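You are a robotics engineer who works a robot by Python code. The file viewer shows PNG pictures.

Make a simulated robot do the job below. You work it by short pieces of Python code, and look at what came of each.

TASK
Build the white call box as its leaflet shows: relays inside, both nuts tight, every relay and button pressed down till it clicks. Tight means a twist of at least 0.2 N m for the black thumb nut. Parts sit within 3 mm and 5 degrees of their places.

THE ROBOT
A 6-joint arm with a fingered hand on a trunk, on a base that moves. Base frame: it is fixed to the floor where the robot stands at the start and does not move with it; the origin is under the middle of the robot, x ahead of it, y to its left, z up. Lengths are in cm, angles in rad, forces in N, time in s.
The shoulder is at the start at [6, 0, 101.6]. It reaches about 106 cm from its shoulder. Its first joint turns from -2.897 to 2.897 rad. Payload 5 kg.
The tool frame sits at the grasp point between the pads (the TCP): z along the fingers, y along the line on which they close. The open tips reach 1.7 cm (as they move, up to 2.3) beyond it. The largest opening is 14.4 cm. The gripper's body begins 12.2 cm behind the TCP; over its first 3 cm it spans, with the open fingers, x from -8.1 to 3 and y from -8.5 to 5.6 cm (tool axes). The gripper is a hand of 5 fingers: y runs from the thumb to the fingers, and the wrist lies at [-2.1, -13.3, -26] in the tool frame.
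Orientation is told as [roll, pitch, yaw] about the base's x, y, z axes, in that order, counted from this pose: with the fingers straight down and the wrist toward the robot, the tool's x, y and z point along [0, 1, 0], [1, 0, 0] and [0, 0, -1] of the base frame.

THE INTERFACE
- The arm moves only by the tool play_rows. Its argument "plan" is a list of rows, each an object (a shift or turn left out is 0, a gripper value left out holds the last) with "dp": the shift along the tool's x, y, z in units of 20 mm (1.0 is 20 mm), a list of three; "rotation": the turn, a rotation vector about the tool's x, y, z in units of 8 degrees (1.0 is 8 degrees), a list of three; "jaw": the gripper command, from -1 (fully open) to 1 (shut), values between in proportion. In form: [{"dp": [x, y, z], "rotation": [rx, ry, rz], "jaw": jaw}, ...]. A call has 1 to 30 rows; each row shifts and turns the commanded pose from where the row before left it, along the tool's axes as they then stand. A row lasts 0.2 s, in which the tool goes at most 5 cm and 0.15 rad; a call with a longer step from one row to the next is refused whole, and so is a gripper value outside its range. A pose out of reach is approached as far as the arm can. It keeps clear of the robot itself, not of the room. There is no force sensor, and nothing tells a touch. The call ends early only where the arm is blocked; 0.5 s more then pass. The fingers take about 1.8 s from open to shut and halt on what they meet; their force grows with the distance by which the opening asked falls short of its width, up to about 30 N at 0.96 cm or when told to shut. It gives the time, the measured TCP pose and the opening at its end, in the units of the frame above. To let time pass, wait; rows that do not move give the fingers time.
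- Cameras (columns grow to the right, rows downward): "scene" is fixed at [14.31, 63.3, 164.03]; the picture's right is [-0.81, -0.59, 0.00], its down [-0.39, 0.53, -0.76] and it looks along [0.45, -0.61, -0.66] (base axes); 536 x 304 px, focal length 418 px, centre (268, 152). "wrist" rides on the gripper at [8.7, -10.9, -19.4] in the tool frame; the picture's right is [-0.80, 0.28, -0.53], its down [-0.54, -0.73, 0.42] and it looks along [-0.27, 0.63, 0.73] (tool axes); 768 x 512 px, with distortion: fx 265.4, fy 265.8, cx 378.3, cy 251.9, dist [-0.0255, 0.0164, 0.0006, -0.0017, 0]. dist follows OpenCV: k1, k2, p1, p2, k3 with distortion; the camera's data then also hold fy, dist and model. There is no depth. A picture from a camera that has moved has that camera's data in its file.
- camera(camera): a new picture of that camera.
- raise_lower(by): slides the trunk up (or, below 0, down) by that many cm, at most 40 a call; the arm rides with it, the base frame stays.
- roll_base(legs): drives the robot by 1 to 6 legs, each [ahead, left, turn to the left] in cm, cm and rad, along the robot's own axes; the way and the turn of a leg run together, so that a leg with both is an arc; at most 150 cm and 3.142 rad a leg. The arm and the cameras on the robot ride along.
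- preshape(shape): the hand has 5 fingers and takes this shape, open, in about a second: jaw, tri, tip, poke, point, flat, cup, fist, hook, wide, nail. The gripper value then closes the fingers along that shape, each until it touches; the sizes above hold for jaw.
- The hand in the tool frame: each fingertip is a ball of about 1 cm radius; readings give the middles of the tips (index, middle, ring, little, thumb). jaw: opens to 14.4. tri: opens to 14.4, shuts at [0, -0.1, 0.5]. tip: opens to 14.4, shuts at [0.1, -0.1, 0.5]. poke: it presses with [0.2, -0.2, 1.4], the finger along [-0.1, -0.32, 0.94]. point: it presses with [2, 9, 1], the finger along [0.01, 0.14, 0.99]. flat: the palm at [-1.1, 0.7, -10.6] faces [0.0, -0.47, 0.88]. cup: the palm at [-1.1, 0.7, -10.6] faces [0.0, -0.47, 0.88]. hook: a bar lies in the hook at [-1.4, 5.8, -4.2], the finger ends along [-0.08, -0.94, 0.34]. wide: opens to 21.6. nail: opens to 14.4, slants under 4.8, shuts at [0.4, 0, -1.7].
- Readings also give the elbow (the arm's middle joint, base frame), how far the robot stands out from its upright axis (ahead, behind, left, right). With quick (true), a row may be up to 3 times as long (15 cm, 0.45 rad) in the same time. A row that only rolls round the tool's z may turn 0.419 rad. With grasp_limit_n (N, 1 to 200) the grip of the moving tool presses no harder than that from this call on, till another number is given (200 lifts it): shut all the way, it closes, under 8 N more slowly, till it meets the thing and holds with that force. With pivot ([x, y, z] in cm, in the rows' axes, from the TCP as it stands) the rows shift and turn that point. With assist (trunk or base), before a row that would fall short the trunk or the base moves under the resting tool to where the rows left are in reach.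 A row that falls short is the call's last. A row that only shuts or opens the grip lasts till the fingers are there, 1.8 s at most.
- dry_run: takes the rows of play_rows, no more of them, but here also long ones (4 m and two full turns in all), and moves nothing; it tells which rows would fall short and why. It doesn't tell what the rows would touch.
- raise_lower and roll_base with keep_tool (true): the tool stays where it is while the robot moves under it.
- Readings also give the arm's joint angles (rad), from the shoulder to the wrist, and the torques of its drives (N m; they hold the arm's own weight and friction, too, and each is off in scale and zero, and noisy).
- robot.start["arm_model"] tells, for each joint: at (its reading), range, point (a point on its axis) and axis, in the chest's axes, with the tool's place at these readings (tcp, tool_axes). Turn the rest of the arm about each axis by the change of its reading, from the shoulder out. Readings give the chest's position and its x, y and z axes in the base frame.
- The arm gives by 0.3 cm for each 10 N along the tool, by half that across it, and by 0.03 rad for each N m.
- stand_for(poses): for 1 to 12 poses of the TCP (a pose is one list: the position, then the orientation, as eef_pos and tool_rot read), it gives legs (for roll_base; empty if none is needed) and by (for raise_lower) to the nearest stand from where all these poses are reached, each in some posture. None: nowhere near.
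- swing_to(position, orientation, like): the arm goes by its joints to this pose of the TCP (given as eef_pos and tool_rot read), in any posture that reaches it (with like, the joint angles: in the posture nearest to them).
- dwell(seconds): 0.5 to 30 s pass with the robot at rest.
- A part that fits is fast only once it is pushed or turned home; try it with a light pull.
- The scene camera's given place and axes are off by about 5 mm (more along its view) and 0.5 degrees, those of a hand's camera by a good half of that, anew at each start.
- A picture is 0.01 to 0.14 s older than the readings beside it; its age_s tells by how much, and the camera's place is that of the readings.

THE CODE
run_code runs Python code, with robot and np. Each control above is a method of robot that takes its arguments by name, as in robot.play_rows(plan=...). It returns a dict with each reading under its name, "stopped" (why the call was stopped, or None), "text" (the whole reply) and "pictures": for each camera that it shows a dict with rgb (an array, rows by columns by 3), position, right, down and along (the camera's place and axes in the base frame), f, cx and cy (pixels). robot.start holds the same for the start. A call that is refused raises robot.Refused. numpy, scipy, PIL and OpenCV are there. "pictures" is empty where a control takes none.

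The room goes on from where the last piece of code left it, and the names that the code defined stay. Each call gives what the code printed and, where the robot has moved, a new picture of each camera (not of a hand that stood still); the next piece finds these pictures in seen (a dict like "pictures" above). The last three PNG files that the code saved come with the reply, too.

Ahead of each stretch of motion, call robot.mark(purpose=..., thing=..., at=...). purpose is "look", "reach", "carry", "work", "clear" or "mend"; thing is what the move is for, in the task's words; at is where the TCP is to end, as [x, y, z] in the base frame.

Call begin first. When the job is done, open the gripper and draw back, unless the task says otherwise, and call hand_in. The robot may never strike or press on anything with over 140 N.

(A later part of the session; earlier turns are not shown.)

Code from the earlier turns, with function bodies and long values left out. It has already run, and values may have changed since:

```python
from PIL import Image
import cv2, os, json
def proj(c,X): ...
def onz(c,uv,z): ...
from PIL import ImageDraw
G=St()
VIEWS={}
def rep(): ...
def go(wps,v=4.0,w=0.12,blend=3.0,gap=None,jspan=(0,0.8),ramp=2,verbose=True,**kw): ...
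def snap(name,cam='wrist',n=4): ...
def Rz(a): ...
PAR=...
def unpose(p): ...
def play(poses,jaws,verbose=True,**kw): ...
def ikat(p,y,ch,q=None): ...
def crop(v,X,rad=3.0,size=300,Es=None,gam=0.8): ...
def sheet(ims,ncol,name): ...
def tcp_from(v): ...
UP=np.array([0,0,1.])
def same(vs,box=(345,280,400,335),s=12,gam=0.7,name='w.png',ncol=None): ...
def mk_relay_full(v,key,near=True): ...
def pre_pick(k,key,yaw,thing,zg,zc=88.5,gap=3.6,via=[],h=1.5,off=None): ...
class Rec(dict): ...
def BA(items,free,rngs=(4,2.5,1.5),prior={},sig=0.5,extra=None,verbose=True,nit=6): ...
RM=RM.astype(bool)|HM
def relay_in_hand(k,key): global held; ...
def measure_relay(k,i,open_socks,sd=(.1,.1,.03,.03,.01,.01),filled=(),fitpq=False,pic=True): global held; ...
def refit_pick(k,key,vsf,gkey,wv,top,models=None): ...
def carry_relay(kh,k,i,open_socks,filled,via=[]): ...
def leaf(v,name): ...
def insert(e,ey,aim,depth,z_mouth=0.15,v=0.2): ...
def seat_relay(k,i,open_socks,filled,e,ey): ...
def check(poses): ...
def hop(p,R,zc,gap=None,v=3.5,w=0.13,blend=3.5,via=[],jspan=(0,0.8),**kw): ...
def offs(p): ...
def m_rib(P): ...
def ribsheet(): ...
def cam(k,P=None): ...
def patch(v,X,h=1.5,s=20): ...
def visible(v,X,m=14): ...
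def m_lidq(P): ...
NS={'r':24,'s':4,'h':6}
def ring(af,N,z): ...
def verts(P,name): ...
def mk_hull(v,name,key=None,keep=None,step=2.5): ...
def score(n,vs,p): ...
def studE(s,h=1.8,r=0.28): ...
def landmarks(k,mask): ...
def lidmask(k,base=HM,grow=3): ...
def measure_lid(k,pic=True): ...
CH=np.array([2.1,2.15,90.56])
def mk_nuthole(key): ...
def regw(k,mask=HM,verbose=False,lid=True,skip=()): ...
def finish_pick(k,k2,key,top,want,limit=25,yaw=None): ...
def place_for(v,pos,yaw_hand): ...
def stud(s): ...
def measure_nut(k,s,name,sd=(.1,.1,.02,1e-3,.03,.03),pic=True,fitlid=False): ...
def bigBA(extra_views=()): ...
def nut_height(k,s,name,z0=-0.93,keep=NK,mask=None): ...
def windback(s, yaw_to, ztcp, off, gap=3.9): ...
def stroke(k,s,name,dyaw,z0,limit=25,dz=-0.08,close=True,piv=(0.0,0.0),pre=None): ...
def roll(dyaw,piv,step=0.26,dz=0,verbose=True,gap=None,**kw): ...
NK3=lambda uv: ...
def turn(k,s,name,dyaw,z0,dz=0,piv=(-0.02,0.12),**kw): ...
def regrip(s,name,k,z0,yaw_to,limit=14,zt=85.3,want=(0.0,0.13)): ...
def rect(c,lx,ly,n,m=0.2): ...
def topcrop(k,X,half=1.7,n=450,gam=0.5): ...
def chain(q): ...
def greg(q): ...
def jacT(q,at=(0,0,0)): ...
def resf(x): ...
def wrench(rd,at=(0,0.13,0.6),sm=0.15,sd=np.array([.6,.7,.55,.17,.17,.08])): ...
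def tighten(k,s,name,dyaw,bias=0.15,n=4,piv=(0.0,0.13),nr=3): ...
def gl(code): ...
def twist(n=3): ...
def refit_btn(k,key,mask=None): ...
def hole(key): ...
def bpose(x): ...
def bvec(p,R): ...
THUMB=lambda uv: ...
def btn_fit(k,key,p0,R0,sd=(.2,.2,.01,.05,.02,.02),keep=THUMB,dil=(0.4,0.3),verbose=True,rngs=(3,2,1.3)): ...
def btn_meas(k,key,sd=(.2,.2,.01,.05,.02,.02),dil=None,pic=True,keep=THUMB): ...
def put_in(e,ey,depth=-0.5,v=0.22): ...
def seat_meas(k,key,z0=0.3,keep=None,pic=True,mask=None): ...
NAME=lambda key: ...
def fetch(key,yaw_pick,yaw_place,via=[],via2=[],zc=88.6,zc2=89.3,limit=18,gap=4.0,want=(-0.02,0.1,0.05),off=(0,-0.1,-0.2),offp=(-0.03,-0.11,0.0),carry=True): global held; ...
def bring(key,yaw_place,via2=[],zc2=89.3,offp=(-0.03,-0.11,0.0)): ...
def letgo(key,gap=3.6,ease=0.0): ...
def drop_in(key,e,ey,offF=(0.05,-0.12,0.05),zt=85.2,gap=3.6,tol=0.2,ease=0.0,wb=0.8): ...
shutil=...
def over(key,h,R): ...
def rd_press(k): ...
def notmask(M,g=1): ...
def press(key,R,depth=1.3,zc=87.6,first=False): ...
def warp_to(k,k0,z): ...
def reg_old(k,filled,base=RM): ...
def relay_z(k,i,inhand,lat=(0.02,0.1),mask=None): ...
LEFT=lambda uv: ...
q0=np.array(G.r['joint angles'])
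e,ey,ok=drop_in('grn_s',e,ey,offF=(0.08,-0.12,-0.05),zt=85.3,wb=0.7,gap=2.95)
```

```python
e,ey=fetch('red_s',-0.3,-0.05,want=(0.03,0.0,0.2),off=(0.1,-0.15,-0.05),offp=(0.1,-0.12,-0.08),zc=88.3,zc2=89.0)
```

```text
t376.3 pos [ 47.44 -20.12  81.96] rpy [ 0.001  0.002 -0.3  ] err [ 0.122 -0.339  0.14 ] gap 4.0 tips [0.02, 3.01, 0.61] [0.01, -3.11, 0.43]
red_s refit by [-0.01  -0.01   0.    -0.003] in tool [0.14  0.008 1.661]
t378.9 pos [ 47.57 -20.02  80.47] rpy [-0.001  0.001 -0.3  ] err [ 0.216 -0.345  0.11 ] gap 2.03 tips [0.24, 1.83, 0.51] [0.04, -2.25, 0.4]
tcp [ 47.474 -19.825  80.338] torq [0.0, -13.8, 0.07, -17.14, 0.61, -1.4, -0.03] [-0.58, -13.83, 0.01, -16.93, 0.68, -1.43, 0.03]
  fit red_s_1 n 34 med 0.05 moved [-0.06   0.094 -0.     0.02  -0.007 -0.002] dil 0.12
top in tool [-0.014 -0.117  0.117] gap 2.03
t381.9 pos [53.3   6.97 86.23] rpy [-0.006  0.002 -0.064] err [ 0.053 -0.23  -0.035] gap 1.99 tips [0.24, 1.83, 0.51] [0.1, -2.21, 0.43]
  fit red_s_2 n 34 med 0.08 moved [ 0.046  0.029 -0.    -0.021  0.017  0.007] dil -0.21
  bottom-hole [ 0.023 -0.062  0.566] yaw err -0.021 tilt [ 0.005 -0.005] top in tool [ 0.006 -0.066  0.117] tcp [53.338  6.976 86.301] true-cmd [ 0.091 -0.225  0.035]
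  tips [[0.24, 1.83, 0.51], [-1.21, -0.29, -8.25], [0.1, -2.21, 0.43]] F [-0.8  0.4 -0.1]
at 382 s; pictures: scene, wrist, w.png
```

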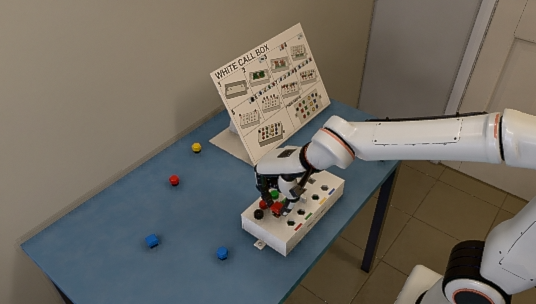

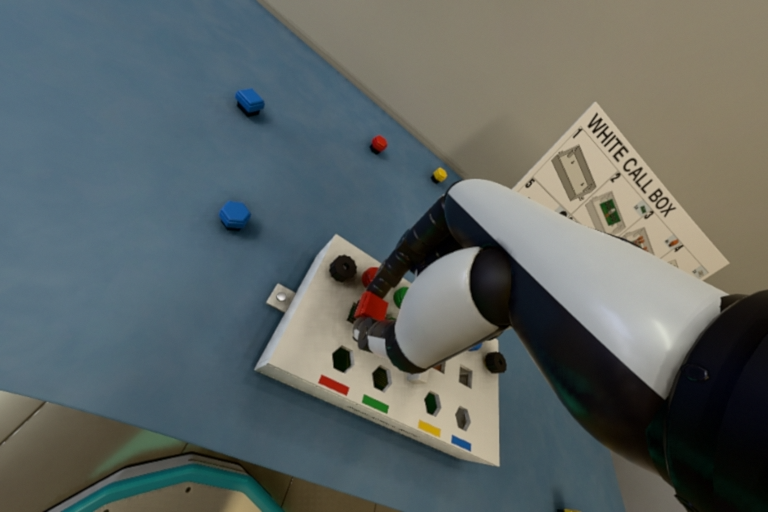

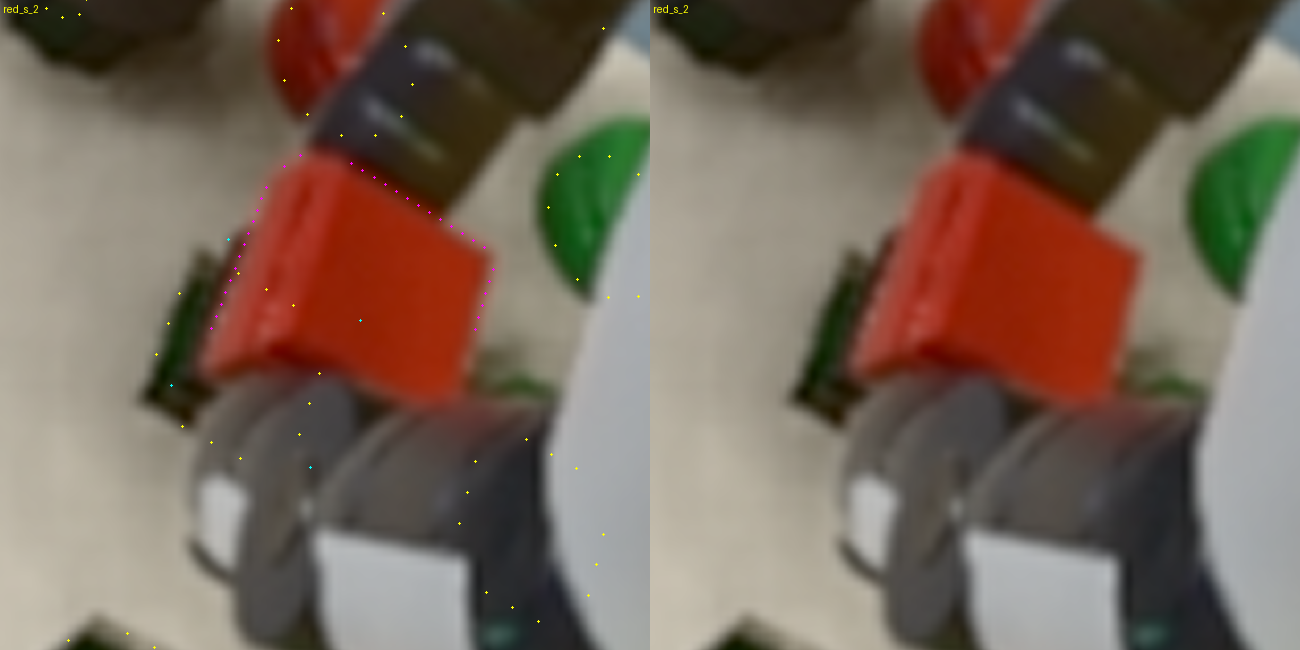

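```python
e,ey,ok=drop_in('red_s',e,ey,offF=(0.13,-0.17,-0.03),zt=85.27,wb=0.6,gap=2.95)
if ok:
    shutil.copy('w.png','w0.png')
    e,ey=fetch('yel_s',0.12,-0.05,want=(0.03,0.0,0.22),off=(0.15,-0.25,0.0),offp=(0.1,-0.12,-0.05),zc=88.6,zc2=89.0)
```

```text
t383.2 pos [53.27  6.93 85.57] rpy [-0.006 -0.002 -0.041] err [ 0.069 -0.301  0.296] gap 1.98 tips [0.24, 1.83, 0.51] [0.19, -2.24, 0.35]
  fit red_s_3 n 35 med 0.10 moved [ 0.093  0.044 -0.    -0.042  0.022  0.004] dil -0.21
  bottom-hole [ 0.018  0.031 -0.234] yaw err -0.018 tilt [-0.003 -0.012] top in tool [ 0.018 -0.022  0.118] tcp [53.268  7.042 85.503] true-cmd [ 0.067 -0.189  0.229]
  tips [[0.24, 1.83, 0.51], [-1.21, -0.29, -8.25], [0.19, -2.24, 0.35]] F [0.8 0.4 7.6]
HOLD
at 383 s; pictures: scene, wrist, w.png
```

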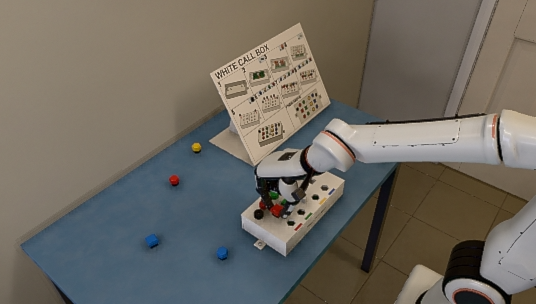

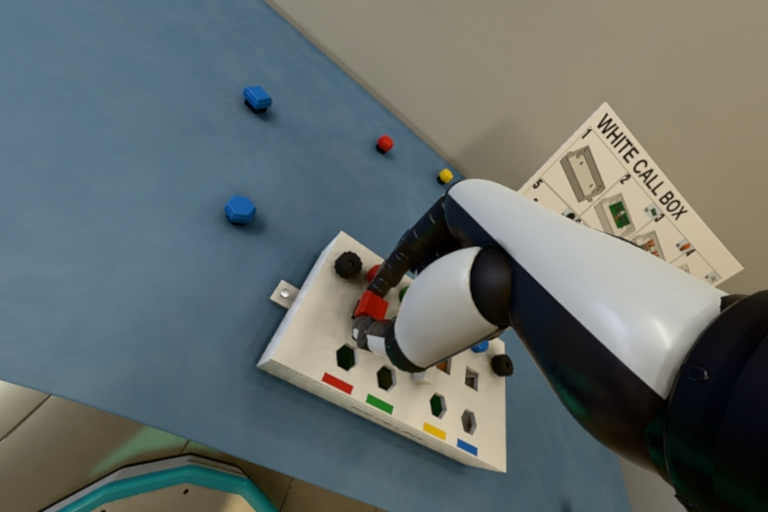

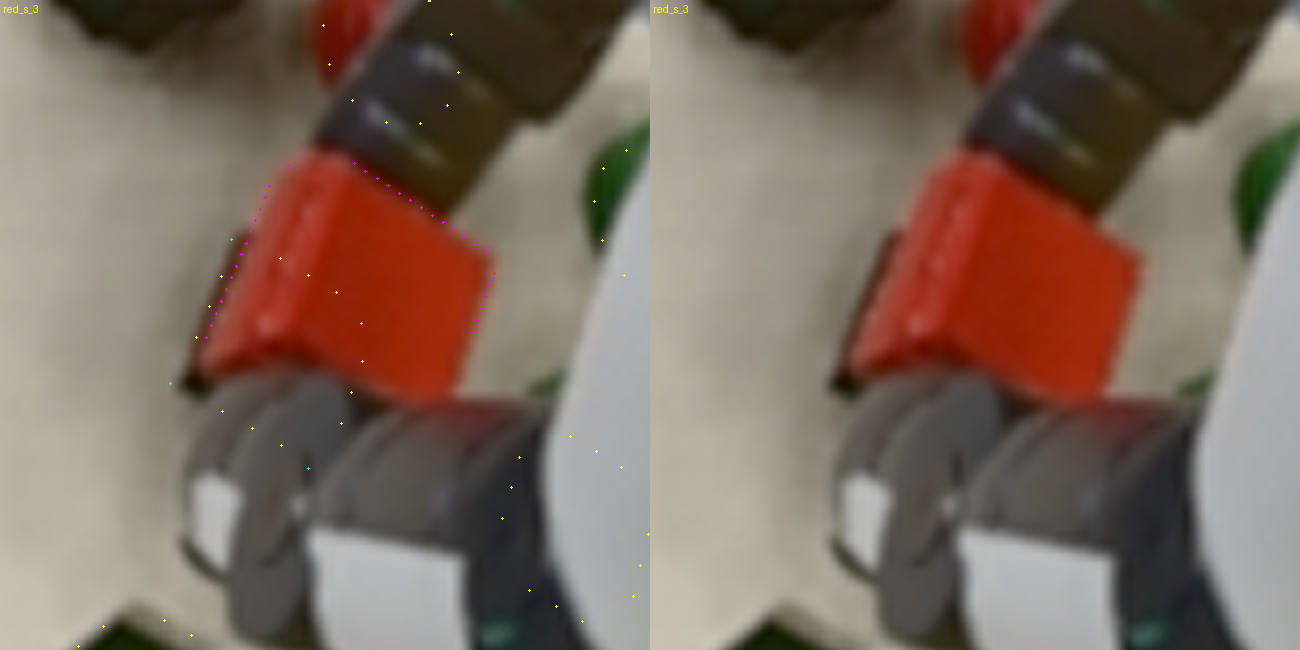

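```python
def lidview(k,key,half=1.9,n=600,gam=0.6,extra=[]):
    H=hole(key); Rl=Rz(PAR['lq'][3]); u=np.linspace(-half,half,n); Y,X=np.meshgrid(-u,-u)
    P=np.stack([X,Y,0*X],-1).reshape(-1,3)@Rl.T+H
    uv=proj(cam(k),P).reshape(n,n,2).astype(np.float32)
    im=cv2.remap(VIEWS[k]['fl'].astype(np.float32),uv[...,0],uv[...,1],cv2.INTER_CUBIC)
    I=Image.fromarray(np.clip(255*(np.clip(im,0,255)/255)**gam,0,255).astype(np.uint8)); d=ImageDraw.Draw(I); d.text((3,3),k,fill=(255,255,0))
    px=lambda x,y:((half-y)/(2*half)*n,(half-x)/(2*half)*n)
    V=ring(1.99,NS[key[4]],0); d.line([px(*v[:2]) for v in np.vstack([V,V[:1]])],fill=(0,255,255))
    for E in extra:
        Q=[Rl.T@(onz(cam(k),uu,H[2])-H) for uu in proj(cam(k),E)]; d.line([px(*q[:2]) for q in Q+Q[:1]],fill=(255,0,255))
    return I
p,Rb=G.bp
snap('red_s_3b',n=10); regw('red_s_3b',RM)
ex_=[ring(1.9,4,0.0)@Rb.T+p]
sheet([lidview('red_s_3b','red_s',extra=ex_),lidview('red_s_2','red_s'),lidview('grn_s_3','grn_s')],3,'w.png')
# stem of the free square button for comparison
ims=[]
for k,key in [('red_s_0','red_s'),('grn_s_0','grn_s'),('grn_s_3','red_s')]:
    pp,RR=unpose(PAR[key]); ims.append(crop(k,pp+UP*0.8,2.4,600,[ring(1.9,4,0.0)@RR.T+pp,verts(PAR,key)@RR.T+pp],gam=0.45))
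sheet(ims,3,'w2.png')
```

```text
at 383 s; pictures: w.png, w2.png
```

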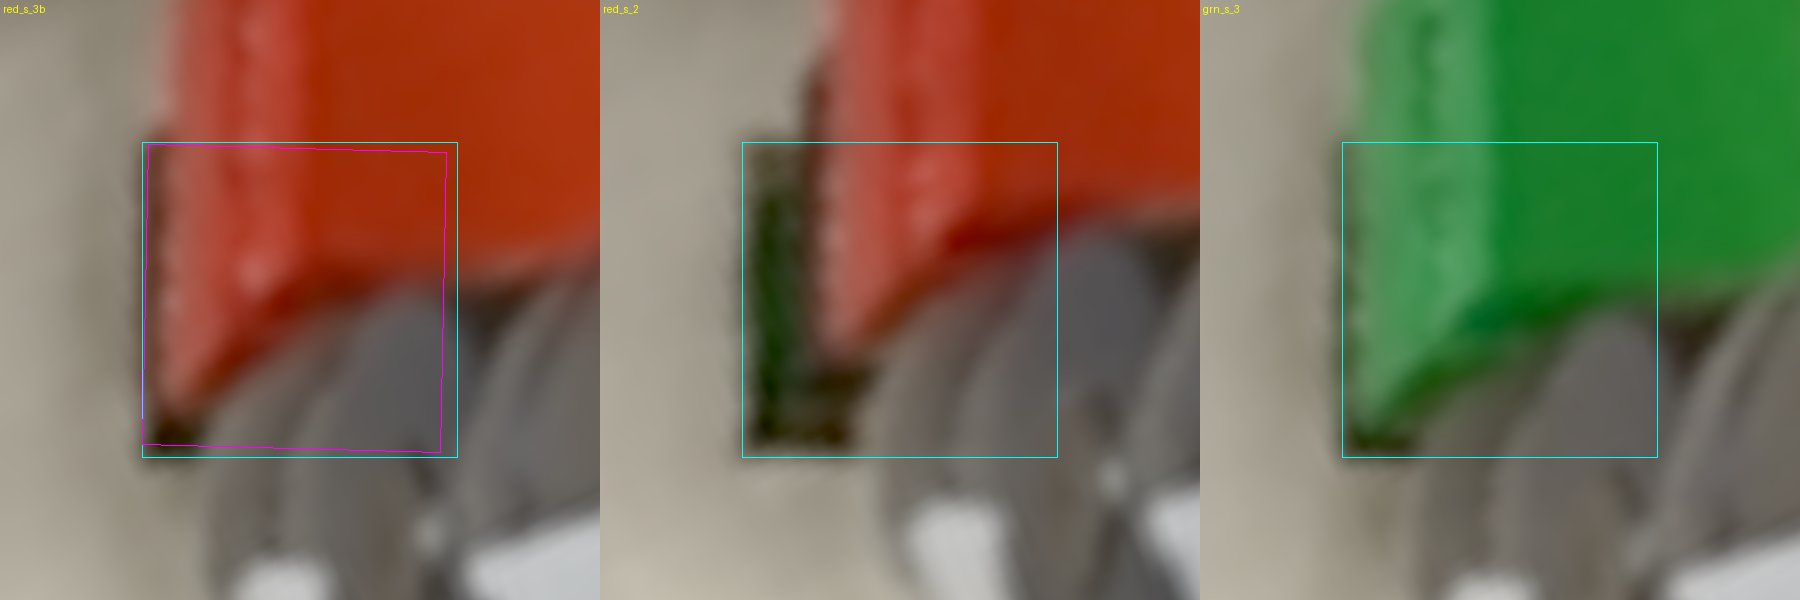

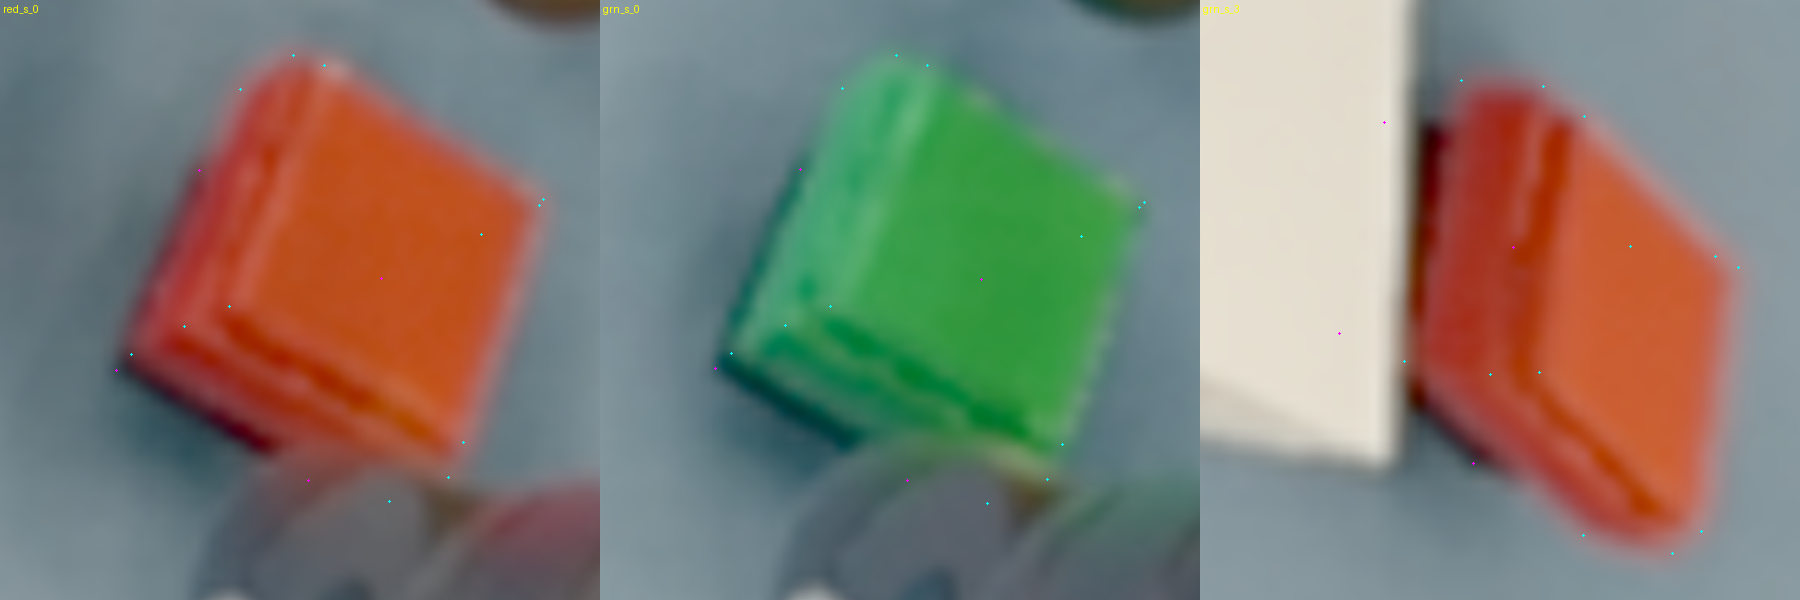

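```python
robot.mark(purpose='mend',thing='red square button',at=G.p.tolist())
Rn=Rz(0.02)@G.R; p1=G.p+UP*0.1+np.array([-0.07,-0.01,0]); p2=G.p+UP*0.05+np.array([-0.15,-0.03,0])
play([(p1,Rn),(p2,Rn)],[None]*2)
e,ey=btn_meas('red_s_4','red_s'); G.lastk='red_s_4'
```

```text
t383.9 pos [53.28  6.83 85.54] rpy [ 0.003 -0.002 -0.021] err [ 0.229 -0.371  0.216] gap 1.9 tips [0.24, 1.83, 0.51] [0.19, -2.13, 0.41]
  fit red_s_4 n 35 med 0.07 moved [ 0.108  0.036 -0.    -0.055  0.013  0.007] dil -0.20
  bottom-hole [ 0.008  0.04  -0.223] yaw err -0.015 tilt [ 0.003 -0.01 ] top in tool [ 0.016 -0.004  0.118] tcp [53.255  7.058 85.513] true-cmd [ 0.204 -0.143  0.19 ]
  tips [[0.24, 1.83, 0.51], [-1.21, -0.29, -8.25], [0.19, -2.13, 0.41]] F [-0.2 -4.3  5.4]
at 384 s; pictures: scene, wrist, w.png
```

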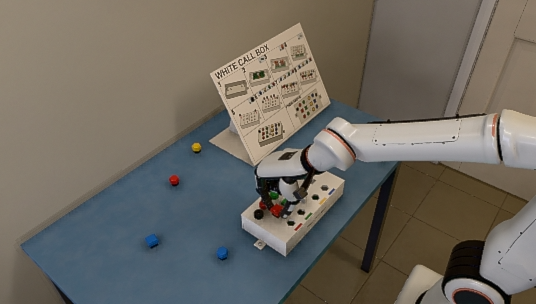

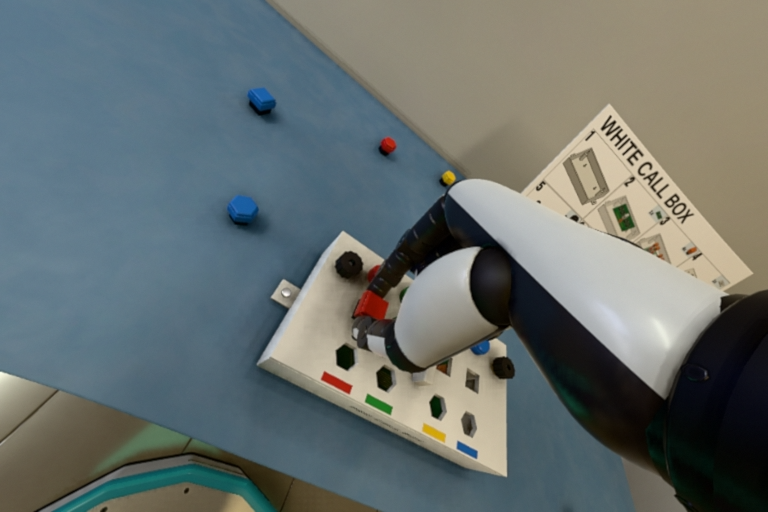

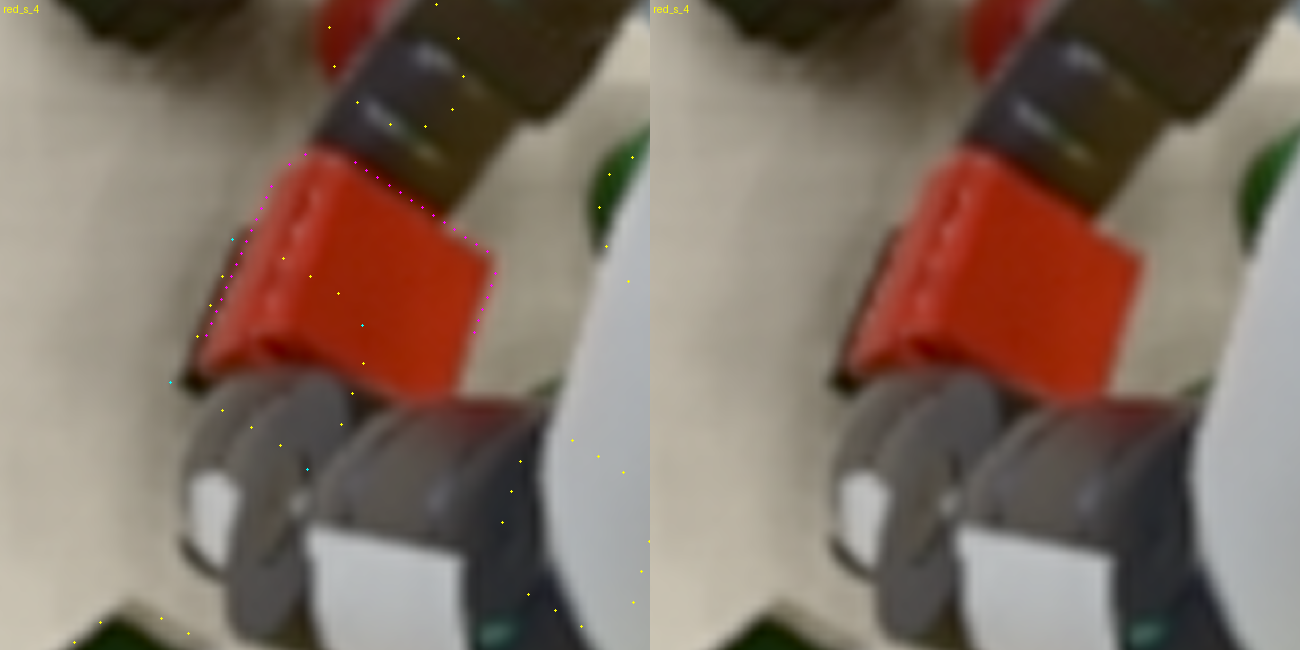

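```python
play([(G.p+UP*0.24,G.R)],[None])
snap('red_s_5',n=8); e,ey=btn_meas('red_s_5','red_s',pic=False); G.lastk='red_s_5'
p,Rb=G.bp
sheet([lidview('red_s_5','red_s',extra=[ring(1.9,4,0.0)@Rb.T+p]),lidview('red_s_5','red_s'),lidview('red_s_3b','red_s')],3,'w.png')
```

```text
t384.4 pos [53.25  6.84 85.59] rpy [ 0.003  0.    -0.023] err [ 0.199 -0.361  0.026] gap 1.89 tips [0.26, 1.92, 0.66] [0.19, -2.13, 0.41]
  fit red_s_5 n 37 med 0.07 moved [ 0.151  0.055 -0.    -0.056  0.011  0.01 ] dil -0.26
  bottom-hole [-0.012  0.046 -0.188] yaw err -0.016 tilt [ 0.005 -0.009] top in tool [0.037 0.04  0.118] tcp [53.195  7.048 85.548] true-cmd [ 0.144 -0.153 -0.016]
  tips [[0.26, 1.92, 0.66], [-1.21, -0.29, -8.25], [0.19, -2.13, 0.41]] F [ 1.3 -4.   2.3]
at 384 s; pictures: scene, wrist, w.png
```

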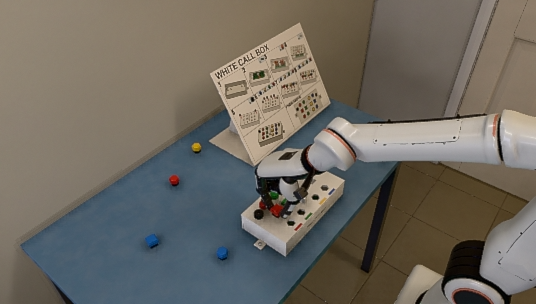

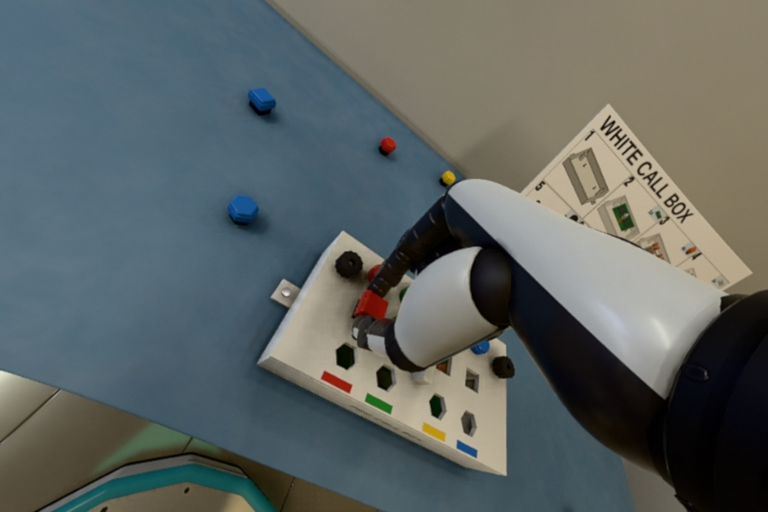

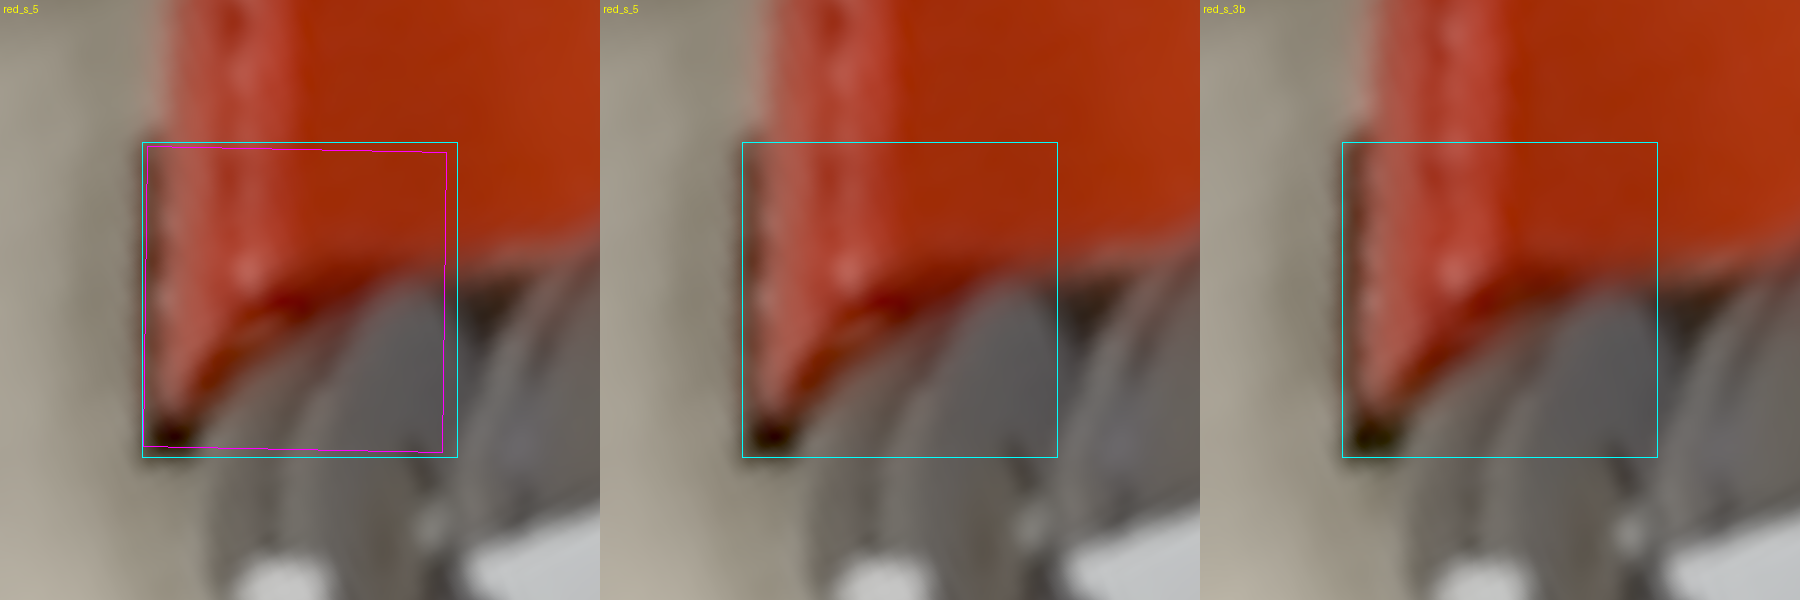

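```python
Rn=Rz(0.012)@G.R; p1=G.p+np.array([0.08,-0.11,0.05])
play([(p1,Rn),(p1,Rn),(p1-UP*0.15,Rn),(p1-UP*0.3,Rn)],[None]*4)
snap('red_s_6',n=6); e,ey=btn_meas('red_s_6','red_s',pic=False); G.lastk='red_s_6'
p,Rb=G.bp
sheet([lidview('red_s_6','red_s',extra=[ring(1.9,4,0.0)@Rb.T+p]),crop('red_s_6',p+UP,3.5,600,gam=0.7)],2,'w.png')
```

```text
t385.7 pos [53.34  6.91 85.44] rpy [ 0.    -0.002 -0.009] err [ 0.209 -0.181  0.126] gap 1.88 tips [0.26, 1.92, 0.66] [0.08, -2.11, 0.44]
  fit red_s_6 n 36 med 0.08 moved [ 0.122  0.036 -0.    -0.039  0.018  0.009] dil -0.19
  bottom-hole [ 0.03  -0.009 -0.418] yaw err 0.015 tilt [ 0.002 -0.014] top in tool [0.01  0.012 0.118] tcp [53.259  7.005 85.318] true-cmd [ 0.128 -0.086  0.004]
  tips [[0.26, 1.92, 0.66], [-1.21, -0.29, -8.25], [0.08, -2.11, 0.44]] F [ 1.  -2.2  1.9]
at 386 s; pictures: scene, wrist, w.png
```

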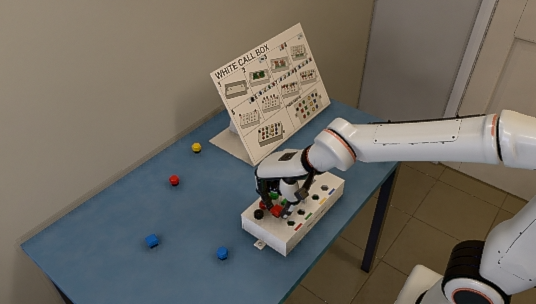

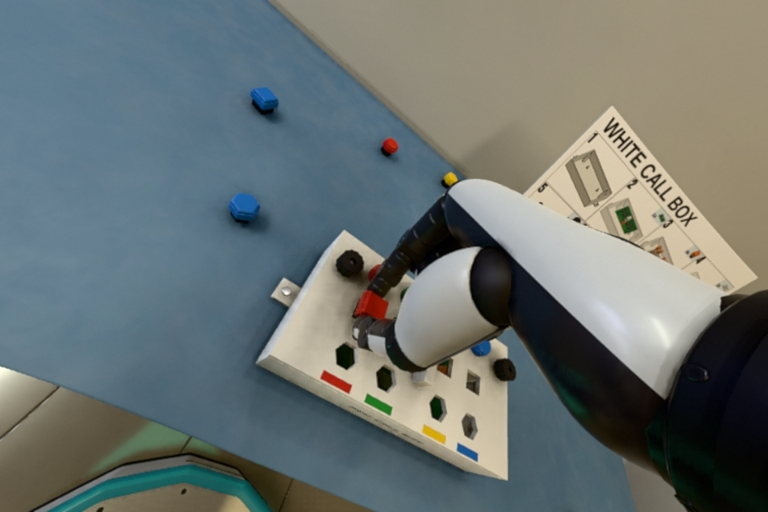

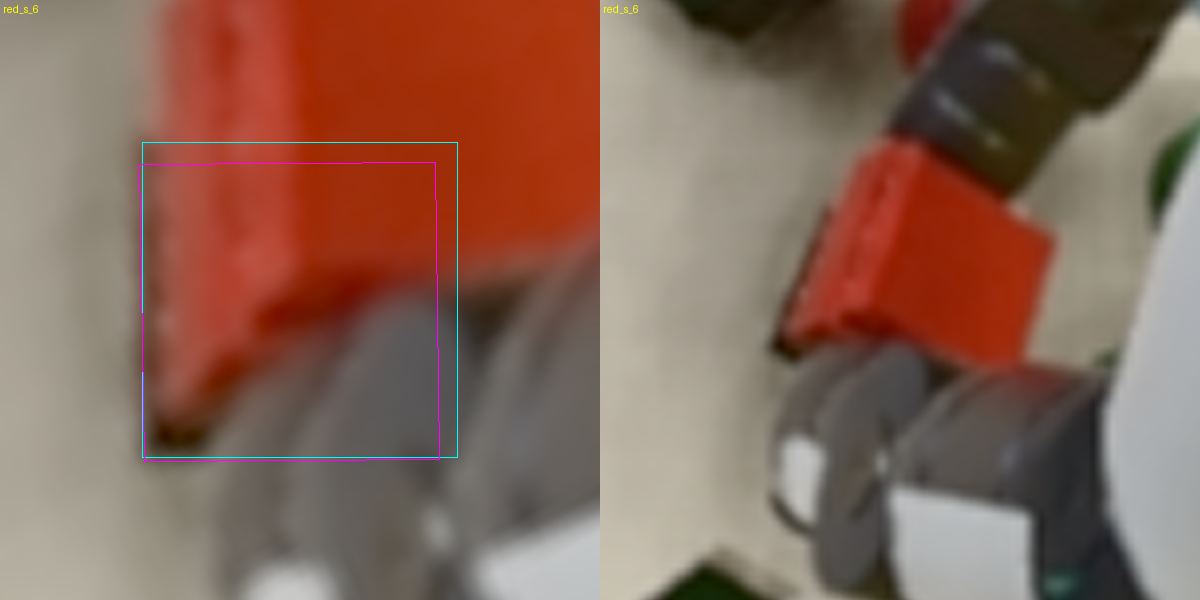

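```python
g=letgo('red_s',2.95); shutil.copy('w.png','w0.png')
if g<0.25:
    e,ey=fetch('yel_s',0.12,-0.05,want=(0.1,0.0,0.22),off=(0.15,-0.25,0.0),offp=(0.1,-0.12,-0.05),zc=88.6,zc2=89.0)
```

```text
red_s collar above lid 0.185 lat [0.001 0.015] tilt [ 0.004 -0.03 ] n 47 dil -0.43
t391.0 pos [ 42.74 -33.21  81.87] rpy [-0.004  0.002  0.127] err [ 0.157 -0.432  0.1  ] gap 3.93 tips [-0.04, 2.85, 0.61] [0.07, -3.1, 0.47]
yel_s refit by [-0.001  0.     0.    -0.   ] in tool [ 0.115 -0.031  1.687]
t393.4 pos [ 42.7  -32.8   80.32] rpy [-0.005  0.002  0.116] err [ 0.152 -0.027  0.017] gap 2.13 tips [0.11, 1.87, 0.52] [-0.03, -2.24, 0.42]
tcp [ 42.723 -32.99   80.439] torq [0.31, -20.44, 0.33, -15.83, 1.83, 0.49, -0.05] [-0.2, -20.71, 0.19, -15.37, 1.91, 0.37, 0.01]
  fit yel_s_1 n 36 med 0.07 moved [ 0.057 -0.056  0.     0.006  0.01   0.009] dil 0.06
top in tool [-0.068  0.06   0.22 ] gap 2.13
t396.8 pos [52.79 -3.66 86.19] rpy [-0.001  0.    -0.053] err [ 0.204 -0.191 -0.149] gap 1.98 tips [0.14, 1.85, 0.59] [-0.03, -2.16, 0.34]
  fit yel_s_2 n 36 med 0.13 moved [ 0.016  0.03  -0.    -0.019  0.009  0.003] dil -0.10
  bottom-hole [0.11  0.19  0.412] yaw err -0.019 tilt [ 0.006 -0.023] top in tool [-0.045  0.077  0.22 ] tcp [52.782 -3.446 86.25 ] true-cmd [ 0.196  0.023 -0.088]
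  tips [[0.14, 1.85, 0.59], [-1.19, -0.33, -8.23], [-0.03, -2.16, 0.34]] F [-0.5 -0.8 -1.4]
at 397 s; pictures: scene, wrist, w0.png, w.png
```

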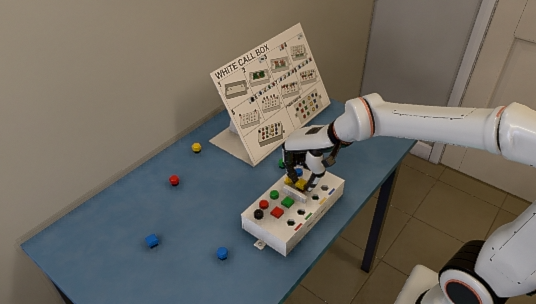

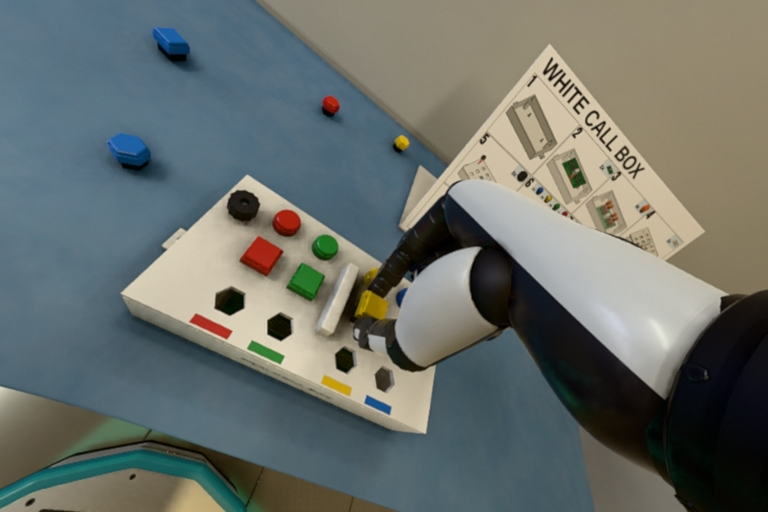

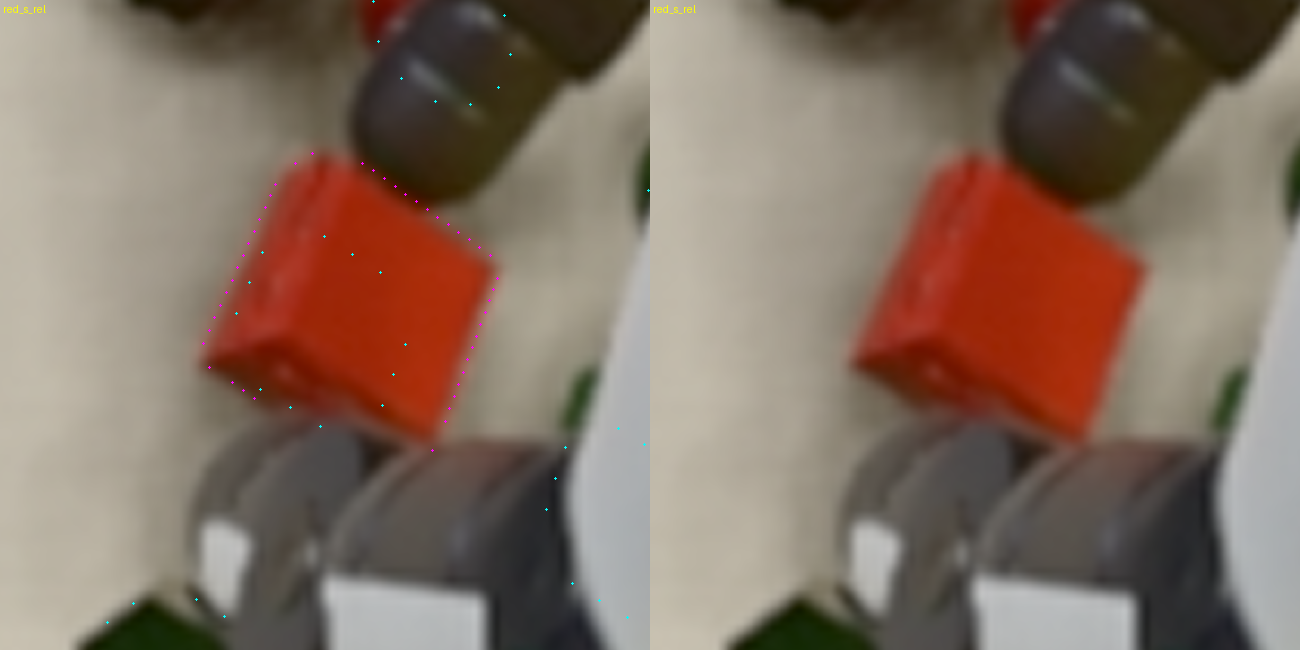

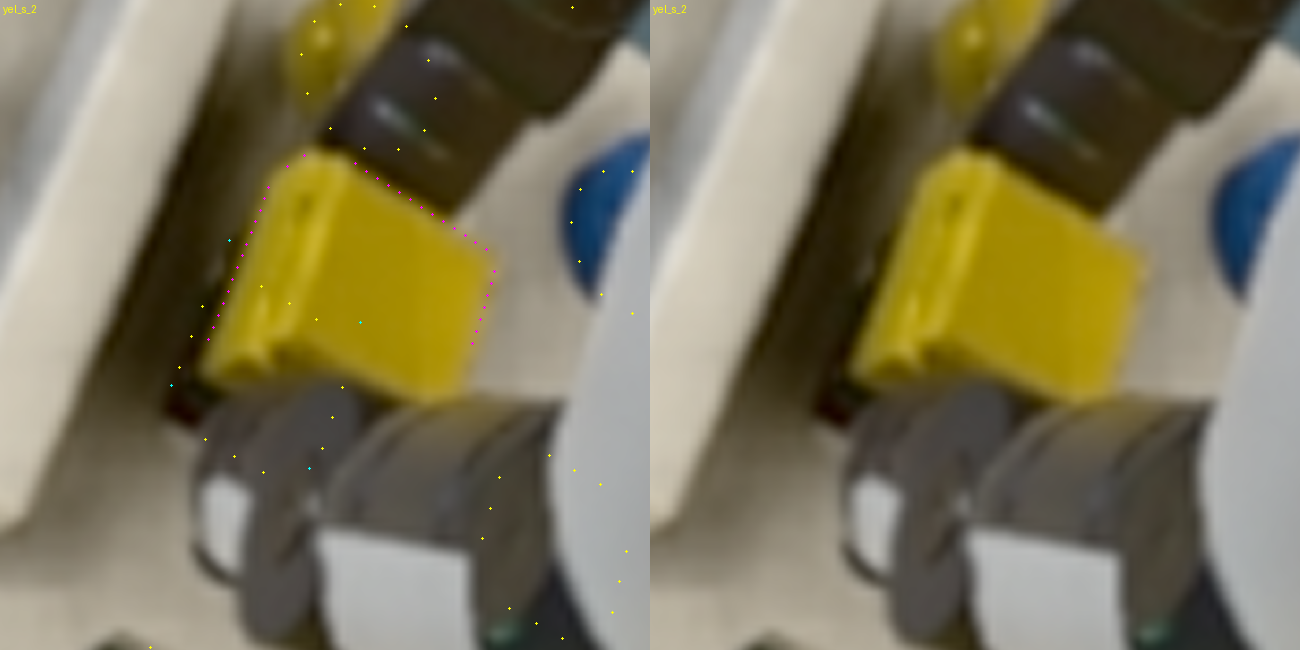

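```python
def nextk(key):
    n=3
    while key+'_'+str(n) in VIEWS: n+=1
    return key+'_'+str(n)
def drop2(key,e,ey,b=(0,0),aim=(0.035,-0.015),zt=85.28,gap=2.95,yb=0.008):
    a=np.r_[aim,0]
    put_in(e-a+np.r_[b,0],ey-yb,-0.08,v=0.25)
    G.lastk=nextk(key); e,ey=btn_meas(G.lastk,key,pic=False)
    tp=tcp_from(G.lastk)[0]; lat=(a-e)*[1,1,0]; Rn=Rz(yb-ey)@G.R if abs(ey-yb)>0.008 else G.R
    ps=[]
    if np.linalg.norm(lat)>0.035 or Rn is not G.R: ps.append((G.p+lat,Rn))
    else: lat=lat*0
    dz=tp[2]-zt; n=max(1,int(np.ceil(dz/0.22))); ps+=[(G.p+lat-UP*dz*(j+1)/n,Rn) for j in range(n)]
    play(ps,[None]*len(ps),verbose=False)
    G.lastk=nextk(key); e,ey=btn_meas(G.lastk,key); F=wrench(G.r)[0]
    if F[2]>4.5 or np.linalg.norm(e[:2])>0.2 or e[2]>-0.33: print('HOLD'); return e,ey,False
    g=letgo(key,gap); return e,ey,g<0.25
e,ey,ok=drop2('yel_s',e,ey,b=(0,-0.03))
```

```text
t397.8 pos [52.64 -3.79 85.84] rpy [-0.004  0.002 -0.029] err [ 0.129 -0.144 -0.006] gap 1.98 tips [0.14, 1.85, 0.59] [-0.03, -2.16, 0.34]
  fit yel_s_3 n 36 med 0.11 moved [ 0.017  0.029 -0.    -0.023  0.004  0.005] dil -0.10
  bottom-hole [-0.123 -0.076  0.03 ] yaw err 0.002 tilt [ 0.01  -0.017] top in tool [-0.042  0.081  0.22 ] tcp [52.556 -3.701 85.868] true-cmd [ 0.045 -0.055  0.022]
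  tips [[0.14, 1.85, 0.59], [-1.19, -0.33, -8.23], [-0.03, -2.16, 0.34]] F [ 0.  -1.  -0.9]
  fit yel_s_4 n 35 med 0.09 moved [-0.032  0.08  -0.    -0.035 -0.001  0.001] dil -0.01
  bottom-hole [ 0.088  0.108 -0.729] yaw err -0.011 tilt [ 0.007 -0.013] top in tool [0.011 0.027 0.221] tcp [52.811 -3.562 85.109] true-cmd [ 0.142  0.024 -0.149]
  tips [[0.09, 1.58, 0.47], [-1.3, -0.44, -8.33], [0.25, -1.85, 0.33]] F [ 0.8 -0.3 -0.2]
   yel_s collar above lid 0.137 lat [0.028 0.038] tilt [ 0.002 -0.011] n 41 dil -0.09
at 401 s; pictures: scene, wrist, w.png
```

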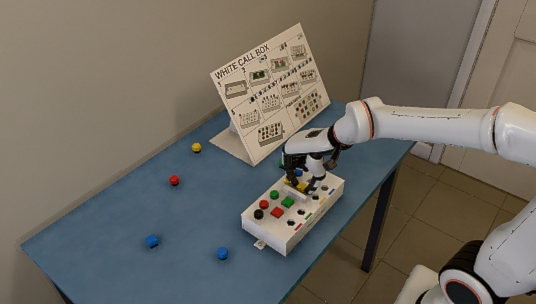

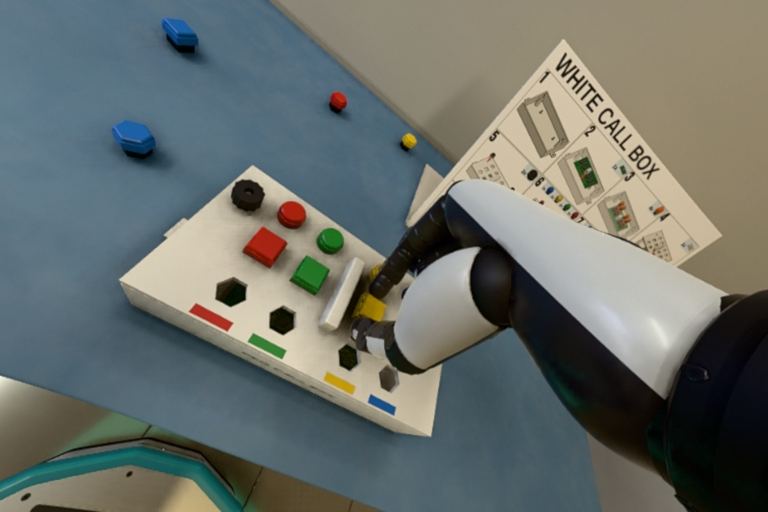

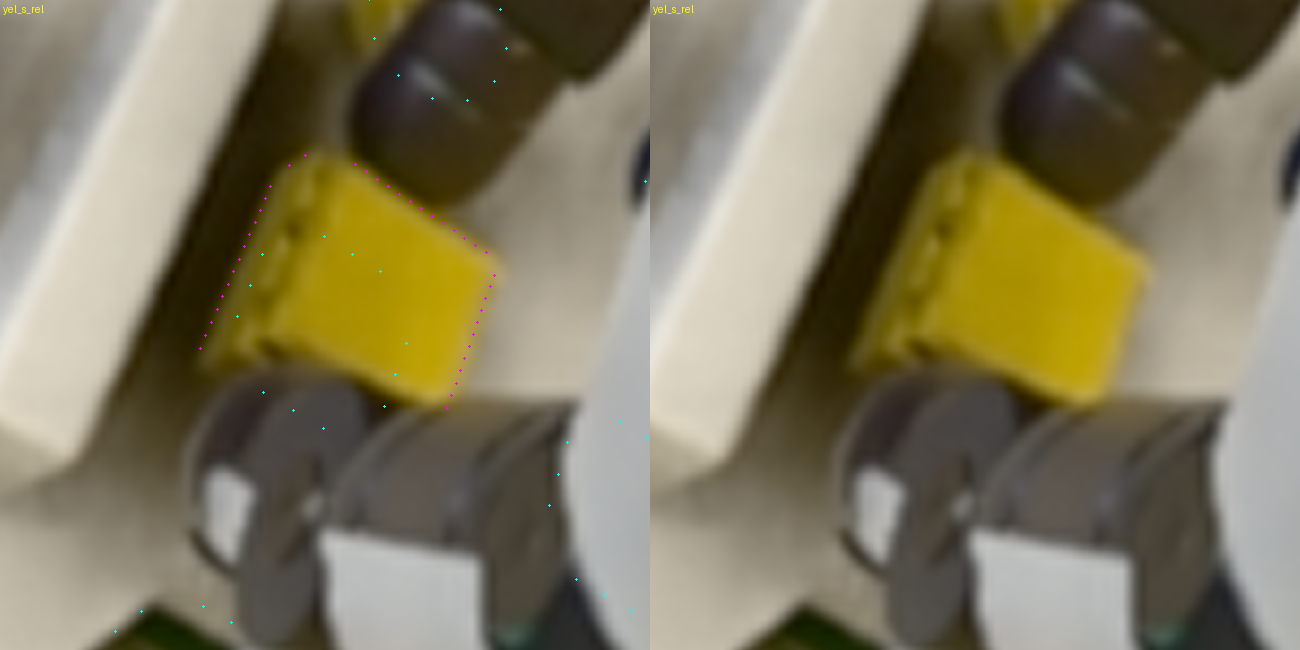

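```python
print(G.r['fingertips'],G.r['finger_gap'])
e,ey=fetch('blu_s',-0.35,-0.05,want=(0.08,0.0,0.2),off=(0.0,-0.1,-0.1),offp=(0.03,-0.08,-0.05),zc=88.6,zc2=89.0)
G.dil0=G.dil; G.dil=-0.3
for key in ('red_s','grn_s','yel_s'): seat_meas('blu_s_2',key,0.1,keep=notmask(RM),pic=False)
G.dil=G.dil0
```

```text
[[0.13, 2.0, 0.41], [-1.35, -0.33, -8.26], [-3.59, -0.61, -9.23], [-5.2, -0.7, -9.89], [0.23, -2.28, 0.35]] 2.94
t405.0 pos [75.25 29.37 81.74] rpy [-0.008  0.002 -0.35 ] err [ 0.08  -0.122 -0.13 ] gap 3.97 tips [0.03, 2.98, 0.61] [0.0, -3.13, 0.4]
blu_s refit by [ 0.005 -0.002 -0.     0.001] in tool [-0.046 -0.151  1.577]
t407.2 pos [75.03 29.25 80.28] rpy [-0.007  0.003 -0.344] err [ 0.052 -0.171 -0.215] gap 2.16 tips [0.12, 1.88, 0.46] [0.01, -2.04, 0.36]
tcp [75.075 29.273 80.358] torq [-0.02, -32.27, -0.2, -18.12, -1.64, -1.29, 0.02] [0.06, -32.05, -0.68, -17.42, -1.64, -1.32, -0.03]
  fit blu_s_1 n 38 med 0.06 moved [ 0.05  -0.005  0.     0.041  0.005  0.   ] dil -0.08
top in tool [0.194 0.106 0.138] gap 2.16
t412.0 pos [52.59 -8.26 85.94] rpy [-0.005 -0.001 -0.085] err [ 0.215 -0.207 -0.317] gap 2.1 tips [0.08, 2.03, 0.61] [0.14, -2.0, 0.4]
  fit blu_s_2 n 38 med 0.08 moved [ 0.033  0.057 -0.    -0.06   0.     0.001] dil -0.09
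  bottom-hole [ 0.054 -0.082  0.141] yaw err -0.062 tilt [-0.001 -0.009] top in tool [0.252 0.134 0.138] tcp [52.427 -8.265 85.898] true-cmd [ 0.052 -0.213 -0.358]
  tips [[0.08, 2.03, 0.61], [-1.09, -0.3, -8.24], [0.14, -2.0, 0.4]] F [-0.3  0.3  0.8]
   red_s collar above lid 0.134 lat [-0.003  0.056] tilt [ 0.007 -0.043] n 79 dil -0.69
   grn_s collar above lid 0.119 lat [0.003 0.013] tilt [0.001 0.027] n 70 dil -0.74
   yel_s collar above lid 0.238 lat [-0.005 -0.017] tilt [0.001 0.001] n 61 dil -0.74
at 412 s; pictures: scene, wrist, w.png
```

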